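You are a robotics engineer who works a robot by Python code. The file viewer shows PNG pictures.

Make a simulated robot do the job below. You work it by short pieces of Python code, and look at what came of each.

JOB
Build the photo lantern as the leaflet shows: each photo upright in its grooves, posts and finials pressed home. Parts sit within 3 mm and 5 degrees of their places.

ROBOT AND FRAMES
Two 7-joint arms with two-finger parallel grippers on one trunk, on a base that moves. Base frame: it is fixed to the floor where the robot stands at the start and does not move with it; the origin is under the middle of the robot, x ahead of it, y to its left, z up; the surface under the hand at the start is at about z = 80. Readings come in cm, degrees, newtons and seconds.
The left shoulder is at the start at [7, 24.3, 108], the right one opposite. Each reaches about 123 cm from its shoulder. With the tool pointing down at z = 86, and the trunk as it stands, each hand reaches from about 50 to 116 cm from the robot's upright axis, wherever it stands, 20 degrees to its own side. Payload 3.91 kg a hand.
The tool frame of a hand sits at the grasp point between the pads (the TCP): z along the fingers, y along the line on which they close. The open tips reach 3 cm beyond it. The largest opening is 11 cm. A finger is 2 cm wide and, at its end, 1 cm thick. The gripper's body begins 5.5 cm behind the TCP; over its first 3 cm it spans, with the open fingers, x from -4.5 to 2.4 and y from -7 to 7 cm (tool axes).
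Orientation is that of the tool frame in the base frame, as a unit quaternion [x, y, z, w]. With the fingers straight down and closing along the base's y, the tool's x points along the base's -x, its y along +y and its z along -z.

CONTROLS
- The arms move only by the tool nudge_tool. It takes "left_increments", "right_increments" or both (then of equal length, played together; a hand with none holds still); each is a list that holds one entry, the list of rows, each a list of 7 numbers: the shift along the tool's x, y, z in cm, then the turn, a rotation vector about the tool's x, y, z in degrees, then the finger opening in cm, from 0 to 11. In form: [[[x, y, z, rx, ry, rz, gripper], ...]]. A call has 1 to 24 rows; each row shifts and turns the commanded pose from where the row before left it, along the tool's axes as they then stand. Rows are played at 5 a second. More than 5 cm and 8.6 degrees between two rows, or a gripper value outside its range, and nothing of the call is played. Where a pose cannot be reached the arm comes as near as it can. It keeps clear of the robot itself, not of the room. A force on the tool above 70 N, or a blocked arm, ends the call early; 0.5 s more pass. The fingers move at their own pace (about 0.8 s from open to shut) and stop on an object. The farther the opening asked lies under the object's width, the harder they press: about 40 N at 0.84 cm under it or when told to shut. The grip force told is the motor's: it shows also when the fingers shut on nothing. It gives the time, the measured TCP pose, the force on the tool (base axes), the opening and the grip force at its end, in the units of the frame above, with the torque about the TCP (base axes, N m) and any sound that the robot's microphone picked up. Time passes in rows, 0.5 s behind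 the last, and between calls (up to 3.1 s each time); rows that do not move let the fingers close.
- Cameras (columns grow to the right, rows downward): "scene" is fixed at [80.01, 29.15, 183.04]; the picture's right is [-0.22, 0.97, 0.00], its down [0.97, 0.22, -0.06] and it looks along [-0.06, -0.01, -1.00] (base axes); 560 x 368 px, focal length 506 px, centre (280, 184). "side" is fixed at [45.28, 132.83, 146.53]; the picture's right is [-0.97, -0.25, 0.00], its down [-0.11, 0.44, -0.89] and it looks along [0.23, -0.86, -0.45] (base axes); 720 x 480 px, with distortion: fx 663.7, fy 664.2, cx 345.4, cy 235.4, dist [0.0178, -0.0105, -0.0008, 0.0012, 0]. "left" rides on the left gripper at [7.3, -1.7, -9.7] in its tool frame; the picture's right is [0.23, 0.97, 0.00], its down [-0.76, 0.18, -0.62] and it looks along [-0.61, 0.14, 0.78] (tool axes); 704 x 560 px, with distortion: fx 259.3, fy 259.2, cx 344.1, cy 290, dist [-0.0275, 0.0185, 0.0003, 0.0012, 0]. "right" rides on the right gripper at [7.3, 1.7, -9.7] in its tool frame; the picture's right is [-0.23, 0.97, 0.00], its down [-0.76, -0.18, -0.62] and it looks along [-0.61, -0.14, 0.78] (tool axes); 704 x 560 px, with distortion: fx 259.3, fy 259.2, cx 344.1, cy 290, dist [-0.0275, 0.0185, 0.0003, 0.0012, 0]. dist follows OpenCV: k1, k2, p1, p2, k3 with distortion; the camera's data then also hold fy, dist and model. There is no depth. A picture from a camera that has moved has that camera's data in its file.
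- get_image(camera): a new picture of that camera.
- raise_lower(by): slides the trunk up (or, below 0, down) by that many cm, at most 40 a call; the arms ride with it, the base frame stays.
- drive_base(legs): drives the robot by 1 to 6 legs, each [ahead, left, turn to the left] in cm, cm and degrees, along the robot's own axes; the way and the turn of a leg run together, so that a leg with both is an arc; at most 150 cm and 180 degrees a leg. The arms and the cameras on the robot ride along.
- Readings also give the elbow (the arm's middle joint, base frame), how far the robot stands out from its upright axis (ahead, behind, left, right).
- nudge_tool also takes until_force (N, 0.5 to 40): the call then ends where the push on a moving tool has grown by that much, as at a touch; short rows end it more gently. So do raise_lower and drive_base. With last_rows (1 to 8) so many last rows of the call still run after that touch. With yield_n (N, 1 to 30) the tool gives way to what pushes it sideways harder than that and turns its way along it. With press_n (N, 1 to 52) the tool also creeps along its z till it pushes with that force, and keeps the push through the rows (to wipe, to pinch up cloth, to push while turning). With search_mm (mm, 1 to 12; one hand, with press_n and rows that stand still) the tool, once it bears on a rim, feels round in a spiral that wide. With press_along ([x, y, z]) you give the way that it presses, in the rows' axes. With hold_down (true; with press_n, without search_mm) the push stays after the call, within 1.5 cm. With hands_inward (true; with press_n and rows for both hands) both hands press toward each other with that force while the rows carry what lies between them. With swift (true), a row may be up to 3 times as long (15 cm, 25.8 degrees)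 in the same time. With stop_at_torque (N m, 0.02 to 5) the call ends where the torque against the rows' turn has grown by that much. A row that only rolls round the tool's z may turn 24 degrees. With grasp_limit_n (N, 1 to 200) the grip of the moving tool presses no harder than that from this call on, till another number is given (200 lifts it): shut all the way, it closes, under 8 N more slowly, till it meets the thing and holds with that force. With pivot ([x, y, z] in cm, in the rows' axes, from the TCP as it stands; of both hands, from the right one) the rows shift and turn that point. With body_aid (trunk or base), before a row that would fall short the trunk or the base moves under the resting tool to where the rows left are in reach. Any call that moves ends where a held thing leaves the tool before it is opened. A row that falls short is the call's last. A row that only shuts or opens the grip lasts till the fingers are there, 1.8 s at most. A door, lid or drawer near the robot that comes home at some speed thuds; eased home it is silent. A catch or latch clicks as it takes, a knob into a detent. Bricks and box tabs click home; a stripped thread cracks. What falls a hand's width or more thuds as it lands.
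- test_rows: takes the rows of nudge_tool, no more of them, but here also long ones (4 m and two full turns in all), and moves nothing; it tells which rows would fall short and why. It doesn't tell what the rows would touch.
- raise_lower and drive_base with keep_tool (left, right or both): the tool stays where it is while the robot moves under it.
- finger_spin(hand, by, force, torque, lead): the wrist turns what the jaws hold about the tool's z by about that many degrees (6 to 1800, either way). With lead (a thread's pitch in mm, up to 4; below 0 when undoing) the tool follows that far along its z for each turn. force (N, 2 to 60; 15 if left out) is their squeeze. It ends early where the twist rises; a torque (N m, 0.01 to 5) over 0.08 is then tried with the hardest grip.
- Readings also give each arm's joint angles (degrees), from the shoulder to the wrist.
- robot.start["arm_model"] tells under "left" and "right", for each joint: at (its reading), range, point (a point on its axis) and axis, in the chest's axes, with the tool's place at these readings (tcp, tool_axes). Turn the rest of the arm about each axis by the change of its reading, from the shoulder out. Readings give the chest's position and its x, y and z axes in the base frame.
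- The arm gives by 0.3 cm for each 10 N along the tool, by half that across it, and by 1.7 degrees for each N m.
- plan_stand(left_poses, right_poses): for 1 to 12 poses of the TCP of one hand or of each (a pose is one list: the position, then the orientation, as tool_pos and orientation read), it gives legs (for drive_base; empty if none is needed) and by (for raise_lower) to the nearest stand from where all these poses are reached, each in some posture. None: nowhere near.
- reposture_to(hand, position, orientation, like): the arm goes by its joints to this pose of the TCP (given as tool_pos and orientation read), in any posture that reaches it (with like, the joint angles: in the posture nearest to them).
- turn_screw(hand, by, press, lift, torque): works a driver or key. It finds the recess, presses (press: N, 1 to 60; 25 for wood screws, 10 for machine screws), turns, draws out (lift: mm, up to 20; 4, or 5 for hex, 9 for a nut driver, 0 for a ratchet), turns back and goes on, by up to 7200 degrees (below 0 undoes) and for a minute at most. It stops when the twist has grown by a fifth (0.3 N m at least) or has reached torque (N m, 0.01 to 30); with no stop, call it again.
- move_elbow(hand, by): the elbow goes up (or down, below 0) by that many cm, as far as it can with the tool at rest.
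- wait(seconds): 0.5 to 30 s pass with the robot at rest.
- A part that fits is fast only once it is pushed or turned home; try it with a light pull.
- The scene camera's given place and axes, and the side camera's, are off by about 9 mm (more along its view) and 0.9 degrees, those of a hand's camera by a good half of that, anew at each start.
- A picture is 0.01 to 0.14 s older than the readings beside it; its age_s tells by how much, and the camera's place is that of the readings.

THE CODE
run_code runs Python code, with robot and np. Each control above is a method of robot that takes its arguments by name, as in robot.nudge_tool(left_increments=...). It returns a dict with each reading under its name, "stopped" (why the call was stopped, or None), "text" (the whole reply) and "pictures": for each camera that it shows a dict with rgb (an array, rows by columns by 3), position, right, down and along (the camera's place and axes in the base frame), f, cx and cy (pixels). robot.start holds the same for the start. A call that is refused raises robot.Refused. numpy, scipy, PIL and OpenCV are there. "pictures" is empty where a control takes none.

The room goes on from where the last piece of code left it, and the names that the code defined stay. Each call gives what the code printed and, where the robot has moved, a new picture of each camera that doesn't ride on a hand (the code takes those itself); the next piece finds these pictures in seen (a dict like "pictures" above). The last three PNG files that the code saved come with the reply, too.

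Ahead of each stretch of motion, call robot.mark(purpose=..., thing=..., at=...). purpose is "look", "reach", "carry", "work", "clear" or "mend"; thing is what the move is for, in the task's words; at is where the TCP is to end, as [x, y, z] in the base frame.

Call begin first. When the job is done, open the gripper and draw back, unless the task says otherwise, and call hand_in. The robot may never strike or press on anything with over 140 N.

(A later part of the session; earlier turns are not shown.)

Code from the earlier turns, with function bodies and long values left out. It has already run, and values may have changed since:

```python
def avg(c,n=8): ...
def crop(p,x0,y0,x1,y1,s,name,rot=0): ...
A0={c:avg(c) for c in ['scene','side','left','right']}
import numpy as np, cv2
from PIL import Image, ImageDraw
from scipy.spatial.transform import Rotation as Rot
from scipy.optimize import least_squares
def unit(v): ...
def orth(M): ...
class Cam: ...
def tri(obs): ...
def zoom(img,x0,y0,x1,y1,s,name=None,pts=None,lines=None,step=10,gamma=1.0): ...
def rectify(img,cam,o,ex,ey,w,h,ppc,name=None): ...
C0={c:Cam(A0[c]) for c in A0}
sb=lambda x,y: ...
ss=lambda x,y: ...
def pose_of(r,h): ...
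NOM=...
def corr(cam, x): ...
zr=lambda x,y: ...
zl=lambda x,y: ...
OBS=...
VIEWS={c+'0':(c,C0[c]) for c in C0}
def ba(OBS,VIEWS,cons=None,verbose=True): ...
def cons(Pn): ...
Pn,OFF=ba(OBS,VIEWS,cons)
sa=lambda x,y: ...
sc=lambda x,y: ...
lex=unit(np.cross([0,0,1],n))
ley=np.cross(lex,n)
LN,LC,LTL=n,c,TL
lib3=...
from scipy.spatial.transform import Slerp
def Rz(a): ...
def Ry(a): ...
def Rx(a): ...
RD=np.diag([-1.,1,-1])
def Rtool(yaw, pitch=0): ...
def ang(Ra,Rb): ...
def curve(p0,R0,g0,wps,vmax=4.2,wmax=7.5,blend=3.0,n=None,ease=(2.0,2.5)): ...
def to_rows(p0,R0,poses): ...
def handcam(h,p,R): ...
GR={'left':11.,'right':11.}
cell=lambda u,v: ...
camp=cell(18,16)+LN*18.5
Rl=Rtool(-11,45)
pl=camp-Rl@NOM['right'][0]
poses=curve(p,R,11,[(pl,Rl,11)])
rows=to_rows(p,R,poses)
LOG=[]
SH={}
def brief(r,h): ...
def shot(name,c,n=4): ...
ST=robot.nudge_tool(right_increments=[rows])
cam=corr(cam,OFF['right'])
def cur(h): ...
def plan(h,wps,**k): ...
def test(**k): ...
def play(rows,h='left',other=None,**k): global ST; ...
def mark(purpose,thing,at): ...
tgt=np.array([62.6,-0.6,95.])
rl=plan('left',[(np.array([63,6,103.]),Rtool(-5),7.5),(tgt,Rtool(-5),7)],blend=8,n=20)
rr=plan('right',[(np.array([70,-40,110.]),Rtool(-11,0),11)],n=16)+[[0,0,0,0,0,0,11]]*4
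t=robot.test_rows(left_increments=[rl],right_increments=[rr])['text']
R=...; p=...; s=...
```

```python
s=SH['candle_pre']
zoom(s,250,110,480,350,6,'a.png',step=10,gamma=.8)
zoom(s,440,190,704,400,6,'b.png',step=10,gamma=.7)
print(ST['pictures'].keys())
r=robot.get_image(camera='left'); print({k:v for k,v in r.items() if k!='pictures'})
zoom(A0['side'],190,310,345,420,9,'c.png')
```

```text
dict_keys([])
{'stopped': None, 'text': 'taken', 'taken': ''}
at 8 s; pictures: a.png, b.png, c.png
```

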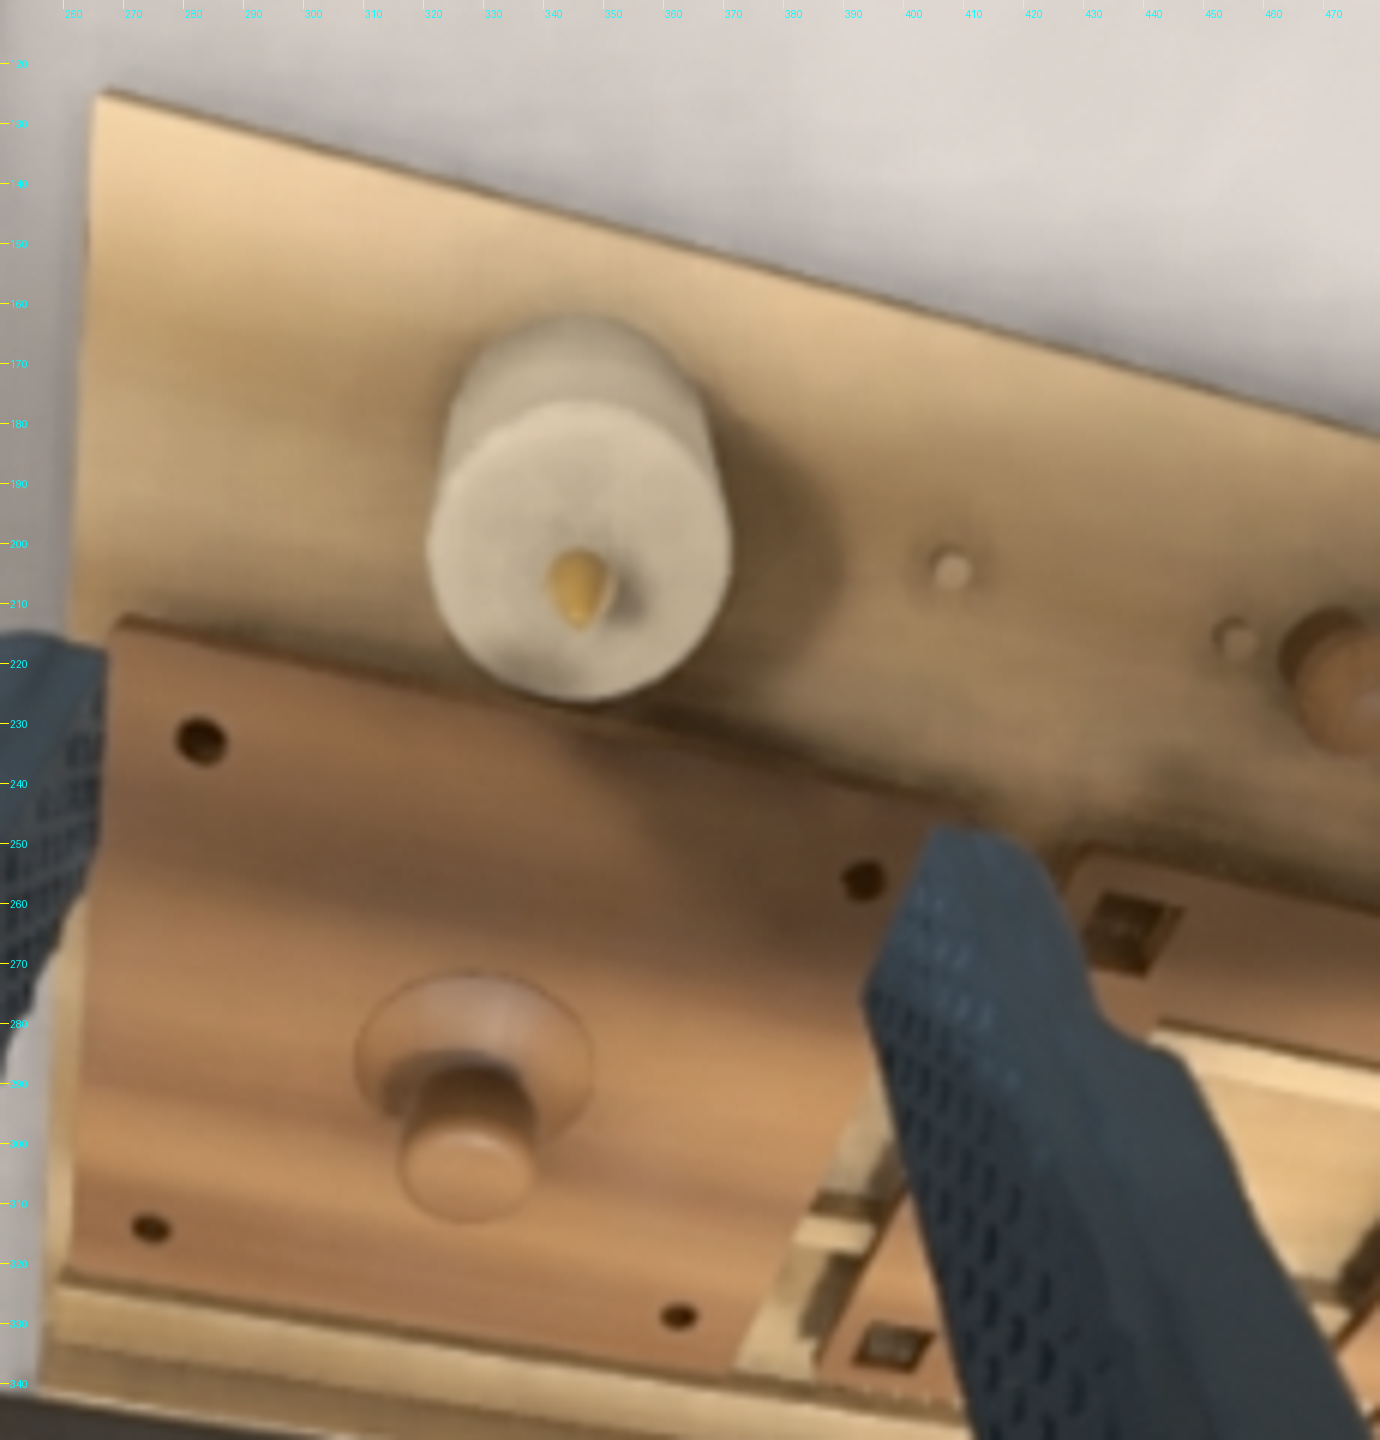

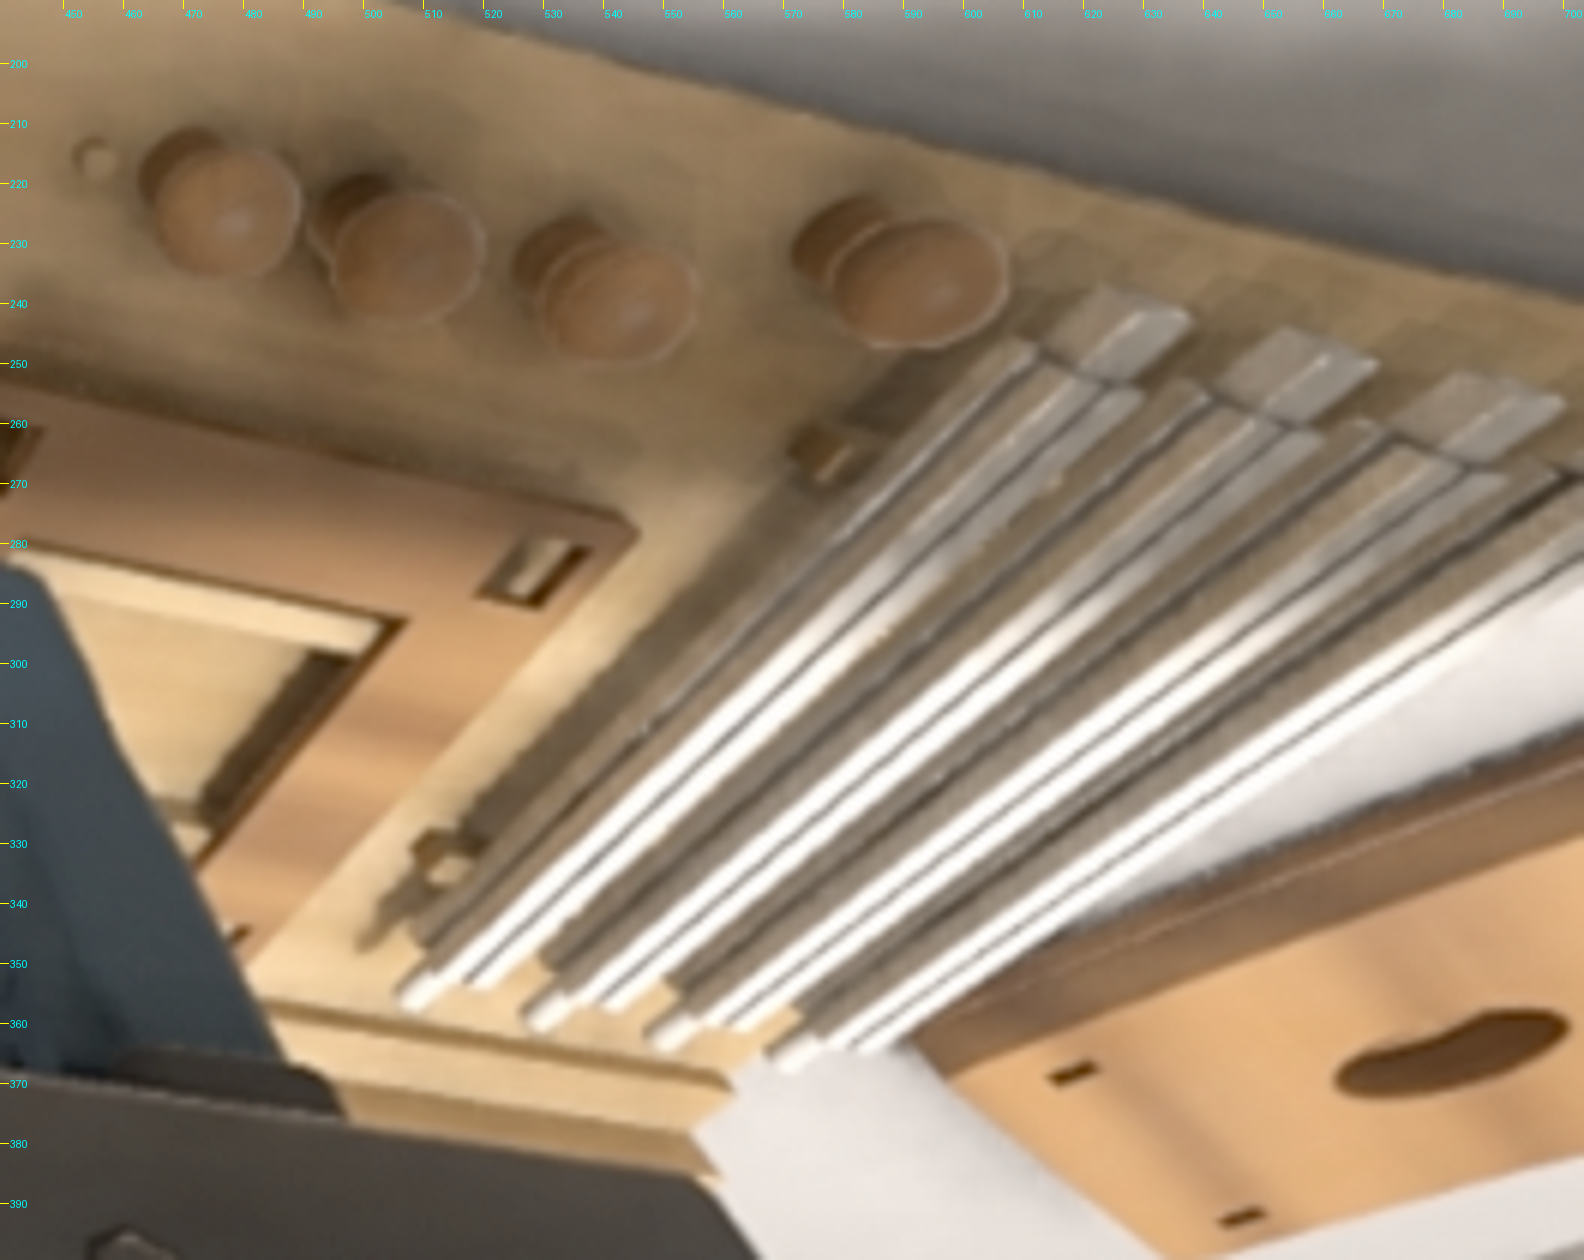

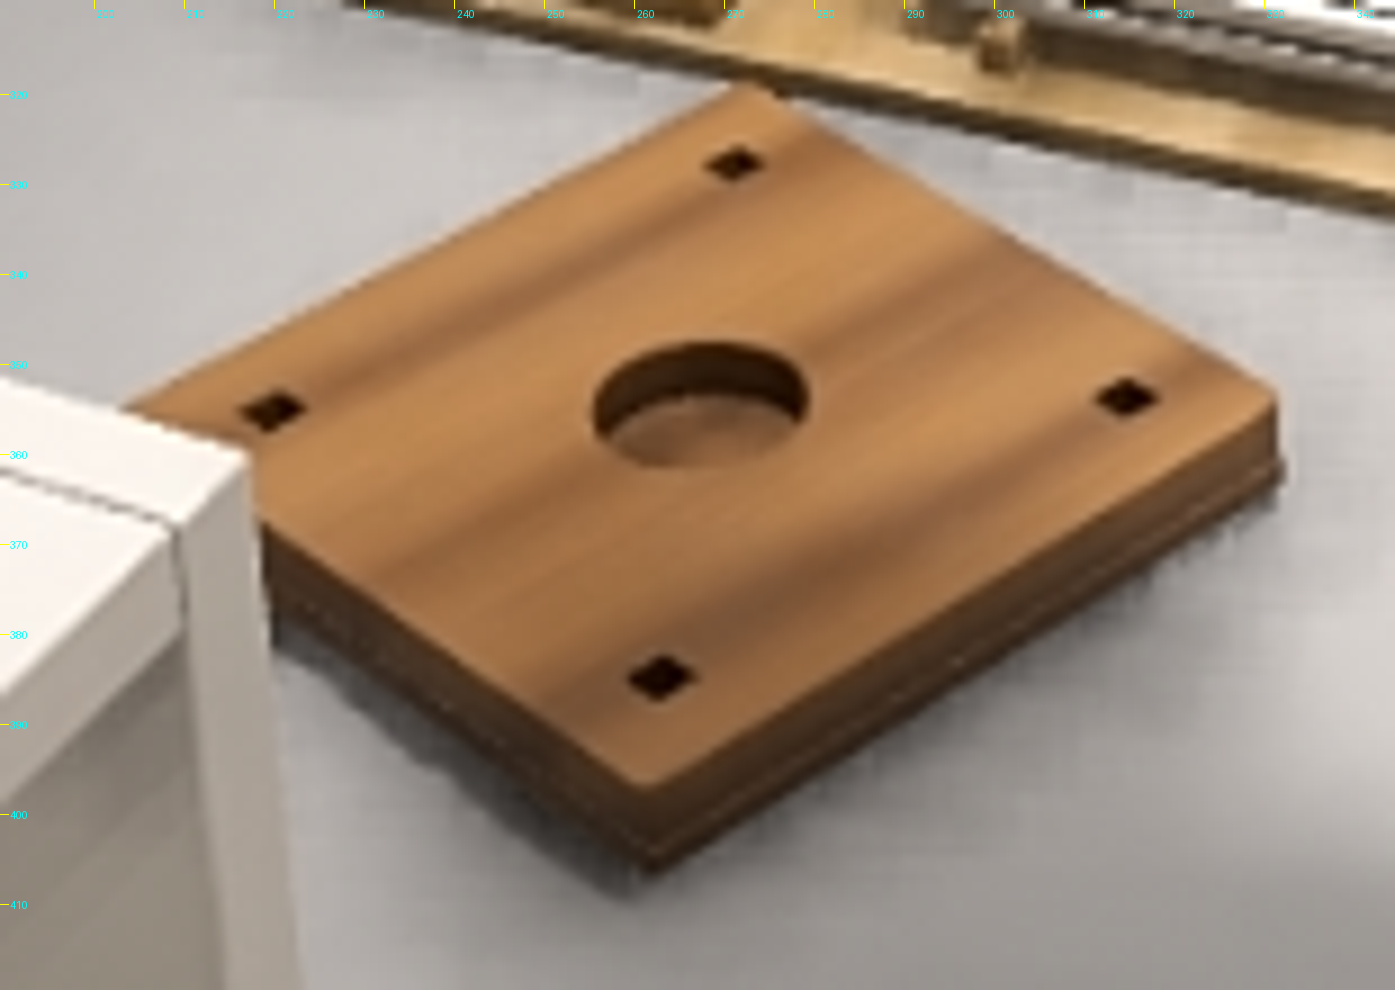

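```python
za=lambda x,y:(250+x/6-.5,110+y/6-.5); zb=lambda x,y:(440+x/6-.5,190+y/6-.5)
VIEWS['candle_pre']=('left',Cam(SH['candle_pre']))
for k,p in dict(trayNR=(97,96),roofNR=(201,742),roofNL=(864,880),roofFR=(151,1228),roofFL=(679,1316),frameNR=(1132,935),frameFR=(893,1346),peg=(952,570),candletop=(580,550)).items(): OBS.append(('candle_pre',k,za(*p),.4))
for k,p in dict(frameNL=(533,573),fin4=(228,212),fin3=(408,257),fin2=(617,300),fin1=(919,284),hole_right=(1073,1076),hole_far=(1241,1218)).items(): OBS.append(('candle_pre',k,zb(*p),.5))
OBS.append(('right0','candletop',zr(250,205),.6)); OBS.append(('scene0','candletop',sb(1187,873),.4)); OBS.append(('side0','candletop',ss(1260,648),.5))
Pn,OFF=ba(OBS,VIEWS,cons)
for k in ['candletop','flame','hole_far','hole_right','hole_near','hole_left','trayNR','roofNR','roofNL','fin1']: print(k,Pn[k])
cam=corr(Cam(SH['candle_pre']),OFF['left']); p,R=cur('left')
z=Pn['candletop'][2]
print('candle dia',np.linalg.norm(cam.onz(za(427,548),z)-cam.onz(za(732,552),z)),np.linalg.norm(cam.onz(za(580,400),z)-cam.onz(za(580,702),z)), (cam.onz(za(580,400),z)+cam.onz(za(580,702),z))/2)
for nm,uv in dict(a=za(107,652),b=za(100,845),c=za(932,828),d=za(863,993)).items(): print(nm,R.T@(cam.onplane(uv,p+3*R[:,2],R[:,2])-p))
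cam=corr(C0['left'],OFF['left']); p,R=pose_of(robot.start,'left')
for nm,uv in dict(a=zl(1018,856),b=zl(1027,1015),c=(441,256),d=(427,282)).items(): print(nm,R.T@(cam.onplane(uv,p+3*R[:,2],R[:,2])-p))
cs=corr(C0['side'],OFF['side']); zc=lambda x,y:(190+x/9-.5,310+y/9-.5); z=Pn['hole_far'][2]
a,b=cs.onz(zc(591,411),z),cs.onz(zc(809,400),z); print('recess',np.linalg.norm(a-b),(a+b)/2)
```

```text
cost 47.642005187869884 270
{'scene': array([ 0.126, -1.012, -0.252,  0.287,  0.026, -0.195]), 'side': array([ 0.16 , -0.305,  0.308,  0.831, -0.24 ,  0.063]), 'left': array([-0.142, -0.005,  0.705, -0.311,  0.188, -0.038]), 'right': array([ 0.163,  0.127, -0.223,  0.365,  0.06 ,  0.108])}
candletop [62.633 -0.505 84.948]
flame [62.745 -0.362 86.56 ]
hole_far [87.741 52.505 82.012]
hole_right [82.456 43.029 82.017]
hole_near [72.979 48.272 82.016]
hole_left [78.218 57.778 82.018]
trayNR [59.209 -7.443 80.356]
roofNR [67.394 -5.717 82.279]
roofNL [68.356  5.101 82.278]
fin1 [63.515 22.99  82.379]
candle dia 3.8286008473687407 3.857029544662225 [62.766 -0.5   84.948]
a [ 0.707 -4.152  3.   ]
b [-1.145 -4.121  3.   ]
c [0.704 3.036 3.   ]
d [-1.13   3.058  3.   ]
a [ 0.709 -5.933  3.   ]
b [-1.266 -5.92   3.   ]
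c [0.686 5.367 3.   ]
d [-1.132  5.372  3.   ]
recess 3.9093617346616645 [80.313 50.425 82.012]
at 8 s; pictures: none, as the robot has not moved
```

```python
def toolpose(cam,h='left'):
    t,M=NOM[h]; R=cam.R@M.T; return cam.pos-R@t,R
def cur(h='left'): return toolpose(Cam(robot.get_image(camera=h)['pictures'][h]),h)
FOBS=[(1,-1,7.05,za(107,652)),(-1,-1,7.05,za(100,845)),(1,1,7.05,za(932,828)),(-1,1,7.05,za(863,993)),(1,-1,11,zl(1018,856)),(-1,-1,11,zl(1027,1015))]
zoom(A0['left'],410,240,480,310,10,'a.png'); zoom(A0['left'],180,195,250,265,10,'b.png')
def ba(OBS,VIEWS,cons=None,verbose=True,vs=(0.02,0.03)):
    names=sorted({o[1] for o in OBS}); cams=['scene','side','left','right']; X0=[]
    for n in names:
        ob=[(VIEWS[o[0]][1],o[2]) for o in OBS if o[1]==n]
        X0.append(tri(ob)[0] if len(ob)>1 else ob[0][0].onz(ob[0][1],80))
    hv=[v for v in VIEWS if VIEWS[v][0] in('left','right')]; nv=len(hv)
    x0=np.r_[np.zeros(26+6*nv),np.ravel(X0)]
    sg=np.r_[[.5,.5,.9,.5,.5,.5]*2,[.35,.35,.5,.3,.3,.3]*2,.1,.05,([vs[0]]*3+[vs[1]]*3)*nv]; m=len(sg)
    byv={v:[o for o in OBS if o[0]==v] for v in VIEWS}
    nomc=handcam('left',np.zeros(3),np.eye(3))
    def f(x,parts=False):
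        Pn=dict(zip(names,x[m:].reshape(-1,3))); res={'prior':x[:m]/sg}
        for v,ob in byv.items():
            if not ob: continue
            c,cam=VIEWS[v]; i=cams.index(c); cc=corr(cam,x[6*i:6*i+6])
            if v in hv: j=26+6*hv.index(v); cc=corr(cc,x[j:j+6])
            res[v]=((cc.proj(np.array([Pn[o[1]] for o in ob]))-np.array([o[2] for o in ob]))/np.array([o[3] for o in ob])[:,None]).ravel()
        cc=corr(nomc,x[12:18])
        res['fing']=np.ravel([(cc.proj([a*(1+x[24]),b*(w/2+x[25]),3.])-np.array(uv))/.8 for a,b,w,uv in FOBS])
        if cons: res['cons']=np.array(cons(Pn))
        return res if parts else np.concatenate(list(res.values()))
    s=least_squares(f,x0,loss='soft_l1',f_scale=2,x_scale='jac')
    Pn=dict(zip(names,s.x[m:].reshape(-1,3))); off={c:s.x[6*i:6*i+6] for i,c in enumerate(cams)}
    if verbose:
        print('cost',round(s.cost,1),len(s.fun),{k:round(float(np.sqrt(np.mean(v**2))),2) for k,v in f(s.x,True).items()}); print(off,s.x[24:26],'cam in tool',corr(nomc,off['left']).pos)
    return Pn,off
Pn,OFF=ba(OBS,VIEWS,cons)
for k in ['candletop','flame','hole_far','hole_right','hole_near','hole_left','trayNR','roofNR','roofNL','fin1']: print(k,Pn[k])
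print(cur())
```

```text
cost 51.7 302 {'prior': 0.7, 'scene0': 0.72, 'side0': 0.68, 'left0': 0.64, 'right0': 0.51, 'candle_pre': 0.36, 'fing': 0.69, 'cons': 0.23}
{'scene': array([ 0.44 , -0.8  , -0.14 ,  0.262,  0.157, -0.21 ]), 'side': array([-0.   , -0.002, -0.19 ,  0.794, -0.286,  0.087]), 'left': array([ 0.436,  0.012,  0.964, -0.399,  0.174, -0.047]), 'right': array([ 0.719,  0.022, -0.085,  0.388,  0.107,  0.146])} [-0.066  0.023] cam in tool [ 6.805 -1.137 -8.953]
candletop [62.754  0.086 84.768]
flame [62.868  0.219 86.379]
hole_far [87.869 53.107 81.859]
hole_right [82.581 43.622 81.864]
hole_near [73.089 48.876 81.863]
hole_left [78.331 58.387 81.866]
trayNR [59.333 -6.846 80.183]
roofNR [67.515 -5.123 82.11 ]
roofNL [68.477  5.692 82.109]
fin1 [63.634 23.571 82.206]
(array([62.679, -0.566, 95.16 ]), array([[-0.996,  0.085,  0.004],
       [ 0.085,  0.996, -0.001],
       [-0.004, -0.   , -1.   ]]))
at 8 s; pictures: a.png, b.png
```

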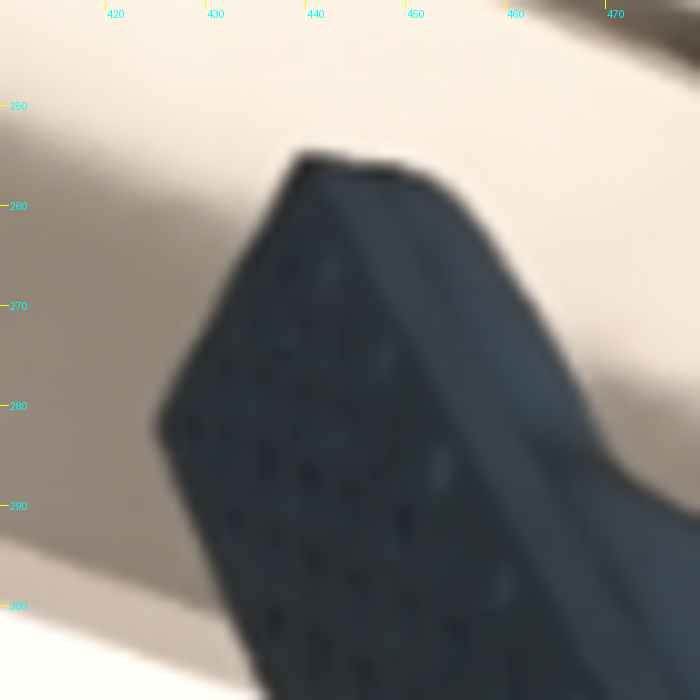

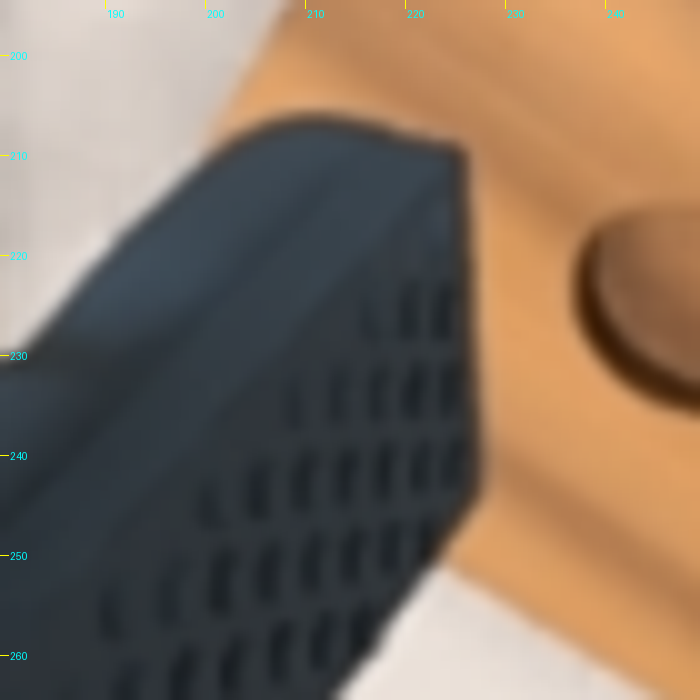

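```python
FOBS+=[(1,1,11,(439.2,254.5)),(-1,1,11,(424.8,282.0))]
def still(g,n): return [[0,0,0,0,0,0,g] for i in range(n)]
tgt=np.array([62.78,0.08,85.3])
mark('reach','candle',tgt)
rows=plan('left',[(tgt+[0,0,4],Rtool(-5),6),(tgt,Rtool(-5),5.5)],vmax=3)+still(3.3,3)
play(rows); print(cur()[0]-tgt)
s=shot('candle_grip','left'); zoom(s,150,50,550,400,3.5,'a.png',step=20,gamma=.8)
```

```text
left [62.81, -0.25, 89.91] [0.044, 0.999, 0.022, 0.005] F [0.6, -0.6, 5.4] T [0.2, 0.0, 0.03] w 5.72 ff 0.2 J [90.6, 30.9, -88.7, 117.8, 89.8, -93.6, 81.9] elb [54.99, 48.95, 108.4] stop stopped in row 6 (left hand): the force on the tool passed its limit at 76 N (the readings are from after the stop); the commanded pose is now the measured one t 10.4
["left joints allow a turn about the tool's z of: [250.0, -90.0]", 'stops so far: 1, the hardest at 76 N', 'stopped in row 6 (left hand): the force on the tool passed its limit at 76 N (the readings are from after the stop); the commanded pose is now the measured one']
[ 0.254 -0.117  4.577]
at 10 s; hardest force stop 76 N; pictures: scene, side, a.png
```

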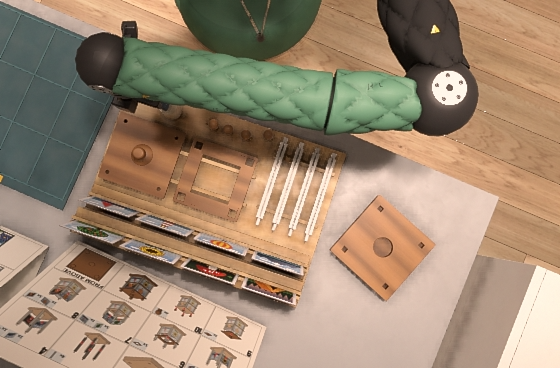

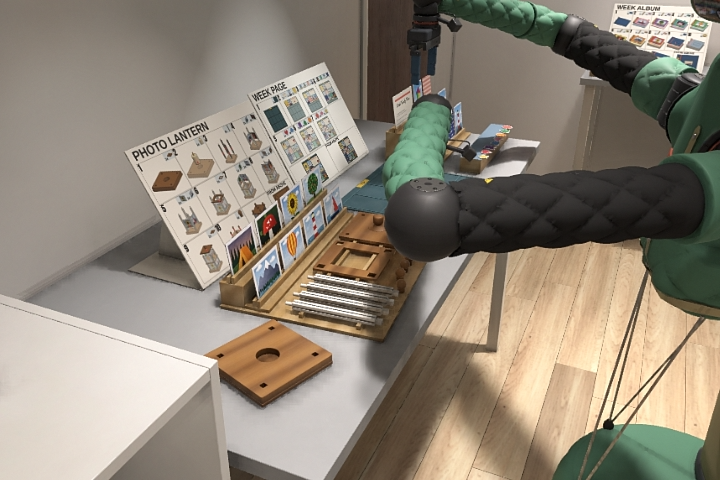

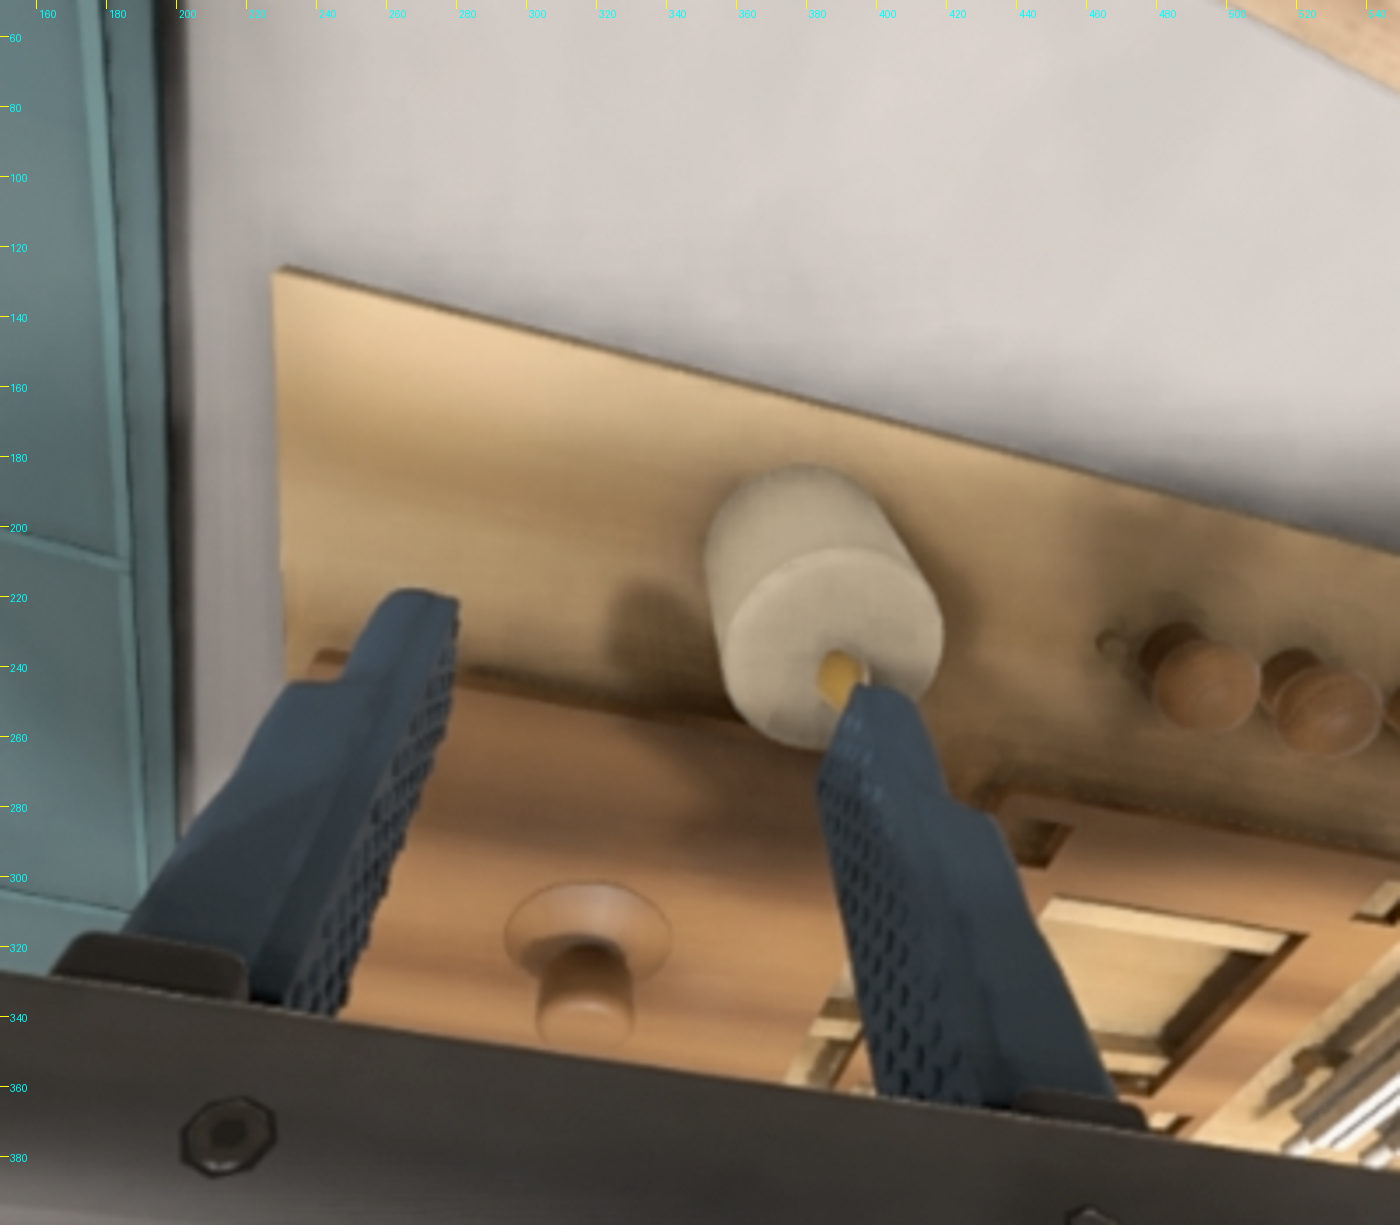

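```python
print(np.array(rows))
s=SH['candle_grip']; cam=corr(Cam(s),OFF['left'])
pts=[cam.proj(Pn[k]) for k in ['trayNR','candletop','flame','peg','fin4','fin3','frameNR','frameNL','roofNR','roofNL']]
zoom(s,200,100,560,380,4,'a.png',pts=pts,step=20,gamma=.8)
s1=shot('sc1','scene'); s2=shot('sd1','side')
a=zoom(A0['scene'],100,70,350,240,3.2); b=zoom(s1,100,70,350,240,3.2,gamma=.7)
im=Image.new('RGB',(1600,544)); im.paste(a,(0,0)); im.paste(b,(800,0)); im.save('b.png')
z=lambda x,y:(150+x/3.5-.5,50+y/3.5-.5)
print('top',cam.onz(z(836,648),84.8),'flame',cam.onz(z(842,680),86.0),'near bottom',cam.onz(z(800,465),80.2))
print(ST['text'])
```

```text
[[-0.003  0.1    0.893 -0.003  0.037  0.016  6.848]
 [-0.009  0.233  2.084 -0.007  0.086  0.037  6.492]
 [-0.011  0.243  2.596 -0.008  0.098  0.043  6.086]
 [-0.005  0.079  2.179 -0.002  0.021  0.009  5.764]
 [ 0.     0.     1.534  0.     0.     0.     5.572]
 [ 0.     0.     0.575  0.     0.     0.     5.5  ]
 [ 0.     0.     0.     0.     0.     0.     3.3  ]
 [ 0.     0.     0.     0.     0.     0.     3.3  ]
 [ 0.     0.     0.     0.     0.     0.     3.3  ]]
top [62.938  3.343 84.8  ] flame [62.889  3.21  86.   ] near bottom [61.348  3.032 80.2  ]
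clock: 10.4
left_tool_pos: [62.81, -0.25, 89.91]
left_orientation: [0.044, 0.999, 0.022, 0.005]
left_wrist_force: [0.6, -0.6, 5.4]
left_ft_torque: [0.2, 0.0, 0.03]
left_grip_width: 5.72
left_finger_force: 0.2
left_joint angles: [90.6, 30.9, -88.7, 117.8, 89.8, -93.6, 81.9]
left_elbow: [54.99, 48.95, 108.4]
right_tool_pos: [70.37, -40.68, 110.01]
right_orientation: [0.094, 0.996, 0.001, 0.0]
right_wrist_force: [-0.5, -0.4, -0.1]
right_ft_torque: [0.0, -0.02, -0.01]
right_grip_width: 11.02
right_finger_force: 0.1
right_joint angles: [104.7, 64.2, -84.1, 107.0, -78.4, 106.1, -124.4]
right_elbow: [32.39, -71.18, 114.94]
left joints allow a turn about the tool's z of: [250.0, -90.0]
trunk travel left (down, up): [-52.6, 41.4]
robot x, y, heading: [0.02, -0.09, -0.4]
stands out: [76.8, 27.0, 56.1, 80.3]
chest position: [1.01, -0.33, 107.73]
chest axes: [[1.0, 0.0, -0.0091], [0.0, 1.0, 0.0027], [0.0091, -0.0027, 1.0]]
stops so far: 1, the hardest at 76 N
stopped in row 6 (left hand): the force on the tool passed its limit at 76 N (the readings are from after the stop); the commanded pose is now the measured one
at 10 s; pictures: a.png, b.png
```

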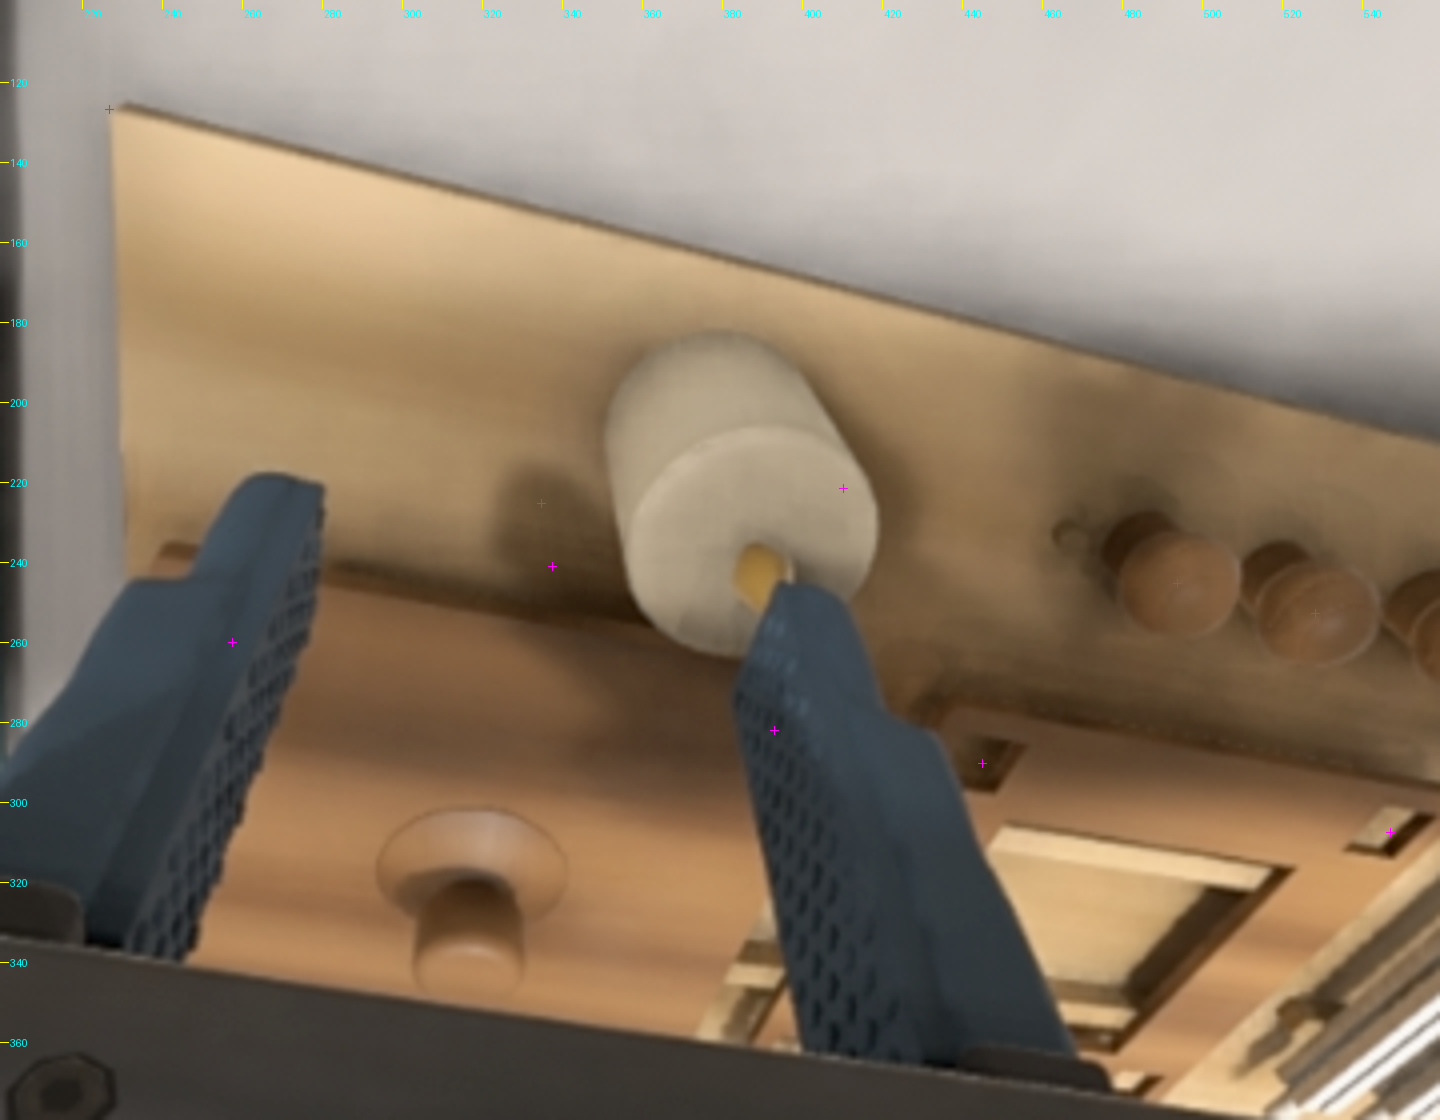

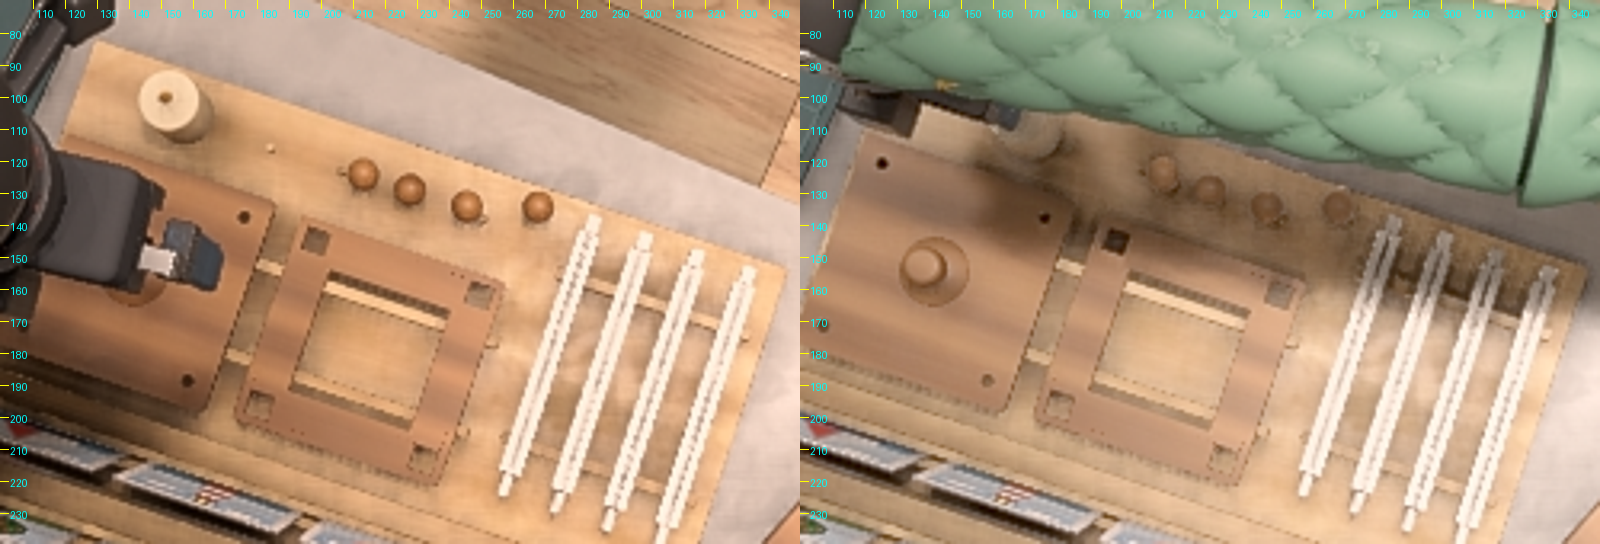

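```python
tgt=np.array([63.05,3.3,90.8]); p,R=cur()
mark('mend','candle',tgt)
rows=plan('left',[(p+[0,0.2,1.3],R,6),(tgt,Rtool(-5),6.5)],vmax=1.5,blend=.6)
play(rows); print(cur()[0]-tgt)
s=shot('candle_pre2','left'); zoom(s,200,100,560,380,4,'a.png',step=20,gamma=.8)
```

```text
left [62.79, 3.16, 90.95] [0.044, 0.999, -0.005, -0.001] F [0.4, -0.3, 0.7] T [-0.02, 0.01, 0.0] w 6.53 ff 0.1 J [91.0, 35.7, -87.9, 119.9, 91.7, -91.1, 79.1] elb [53.01, 52.6, 108.75] stop None t 12.1
["left joints allow a turn about the tool's z of: [250.0, -90.0]", 'stops so far: 1, the hardest at 76 N']
[-0.167  0.035  0.174]
at 12 s; pictures: scene, side, a.png
```

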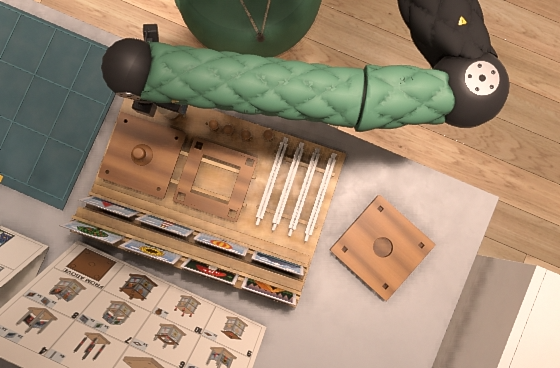

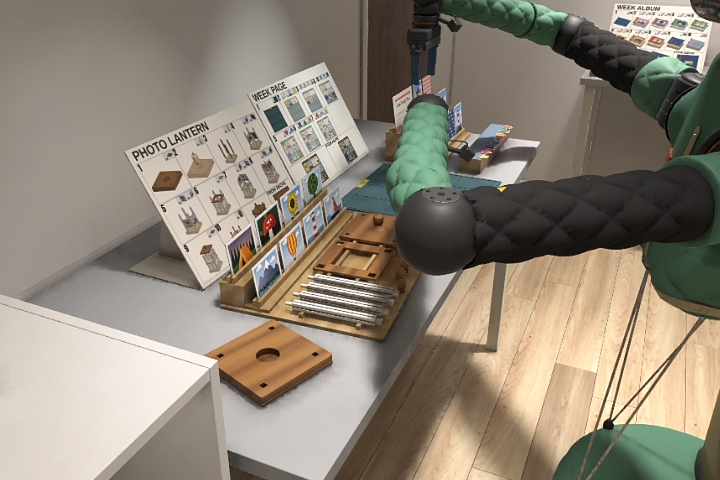

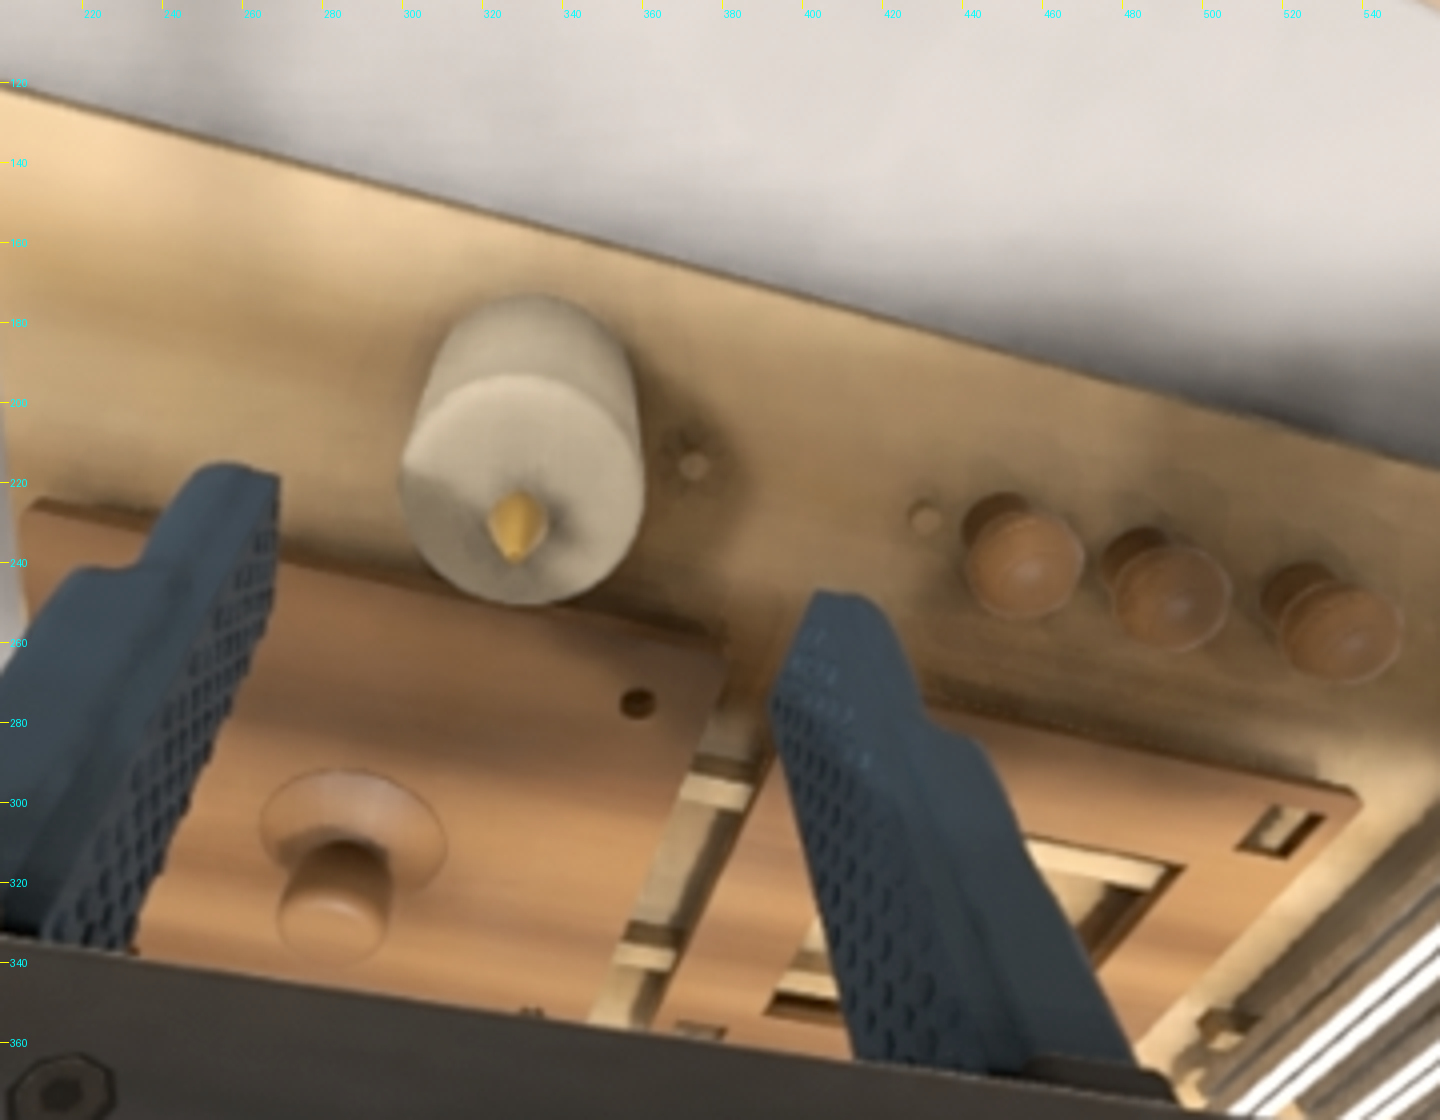

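```python
z4=lambda x,y:(200+x/4-.5,100+y/4-.5)
VIEWS['candle_grip']=('left',Cam(SH['candle_grip'])); VIEWS['candle_pre2']=('left',Cam(SH['candle_pre2']))
for k,p in dict(trayNR=(111,109),frameNR=(983,764),frameNL=(1391,832),fin4=(1179,584),fin3=(1316,612),peg2=(1071,537)).items(): OBS.append(('candle_grip',k,z4(*p),.4))
for k,p in dict(roofNL=(638,703),frameNL=(1281,832),fin4=(1024,564),fin3=(1172,598),fin2=(1341,630),peg=(694,465),peg2=(927,517)).items(): OBS.append(('candle_pre2',k,z4(*p),.4))
OBS.append(('candle_pre','peg2',za(1238,638),.4))
Pn,OFF=ba(OBS,VIEWS,cons)
def pnp(name,obs,Pn,cam=None,rs=.15):
    cam=cam or corr(Cam(SH[name]),OFF['left']); X=np.array([Pn[o[1]] for o in obs if o[0]==name]); U=np.array([o[2] for o in obs if o[0]==name])
    s=least_squares(lambda x:np.r_[((corr(cam,x).proj(X)-U)/.4).ravel(),x[3:]/rs],np.zeros(6)); return corr(cam,s.x).pos-cam.pos,s.x[3:],np.sqrt(np.mean(s.fun**2))
for n in ['candle_pre','candle_grip','candle_pre2']:
    p,R=pose_of(SH[n]['st'],'left'); q,S=toolpose(Cam(SH[n])); print(n,'cam-derived minus reading',q-p,np.degrees(Rot.from_matrix(S@R.T).as_rotvec()),'pnp',pnp(n,OBS,Pn,rs=.03))
cam=corr(Cam(SH['candle_pre2']),OFF['left']); c2=corr(Cam(SH['candle_grip']),OFF['left'])
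print(tri([(cam,z4(523,489)),(c2,z(836,648))]), (cam.onz(z4(520,374),84.8)+cam.onz(z4(525,604),84.8))/2, cam.onz(z4(535,295),80.2), Pn['candletop'],Pn['trayNR'])
```

```text
cost 58.5 346 {'prior': 0.74, 'scene0': 0.72, 'side0': 0.69, 'left0': 0.64, 'right0': 0.52, 'candle_pre': 0.37, 'candle_grip': 0.3, 'candle_pre2': 0.4, 'fing': 0.63, 'cons': 0.24}
{'scene': array([ 0.546, -0.782, -0.142,  0.286,  0.138, -0.247]), 'side': array([ 0.044, -0.055, -0.2  ,  0.761, -0.298,  0.059]), 'left': array([ 0.425,  0.029,  0.954, -0.341,  0.242, -0.037]), 'right': array([ 0.775,  0.042, -0.113,  0.445,  0.13 ,  0.105])} [-0.064  0.021] cam in tool [ 6.795 -1.147 -8.971]
candle_pre cam-derived minus reading [ 0.219  0.034 -0.04 ] [-0.032 -0.01   0.034] pnp (array([-0.014,  0.034,  0.01 ]), array([-0.   , -0.002, -0.001]), np.float64(0.38444297335633787))
candle_grip cam-derived minus reading [ 0.224  0.213 -0.033] [ 0.166 -0.066  0.109] pnp (array([-0.014,  0.011,  0.009]), array([ 0.   ,  0.003, -0.003]), np.float64(0.25750698948265816))
candle_pre2 cam-derived minus reading [0.093 0.175 0.024] [-0.042 -0.097  0.053] pnp (array([ 0.032, -0.052, -0.032]), array([-0.   , -0.001,  0.003]), np.float64(0.2836491599989111))
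(array([62.167,  2.88 , 86.31 ]), [array([-0.09,  0.36]), array([ 0.11, -0.37])]) [62.959  2.892 84.8  ] [61.161  2.681 80.2  ] [62.735  0.129 84.771] [59.308 -6.8   80.196]
at 12 s; pictures: none, as the robot has not moved
```

```python
tgt=np.array([63.0,2.9,85.4])
mark('reach','candle',tgt)
rows=plan('left',[(tgt,Rtool(-5),5.8)],vmax=1.5,ease=(1,2))+still(3.3,3)
play(rows,until_force=6); p,R=cur(); print(p-tgt,np.degrees(Rot.from_matrix(R@Rtool(-5).T).as_rotvec()))
s=shot('candle_grip2','left'); zoom(s,200,100,560,380,4,'a.png',step=20,gamma=.8)
```

```text
left [62.93, 2.68, 85.54] [0.043, 0.999, -0.002, 0.001] F [0.0, -0.1, -0.5] T [-0.04, -0.03, -0.01] w 3.69 ff 16.2 J [87.5, 35.0, -90.3, 119.3, 86.7, -89.2, 79.3] elb [53.4, 51.82, 105.87] stop None t 15.8
["left joints allow a turn about the tool's z of: [250.0, -90.0]", 'stops so far: 1, the hardest at 76 N']
[ 0.155 -0.127  0.11 ] [ 0.007 -0.152  0.036]
at 16 s; pictures: scene, side, a.png
```

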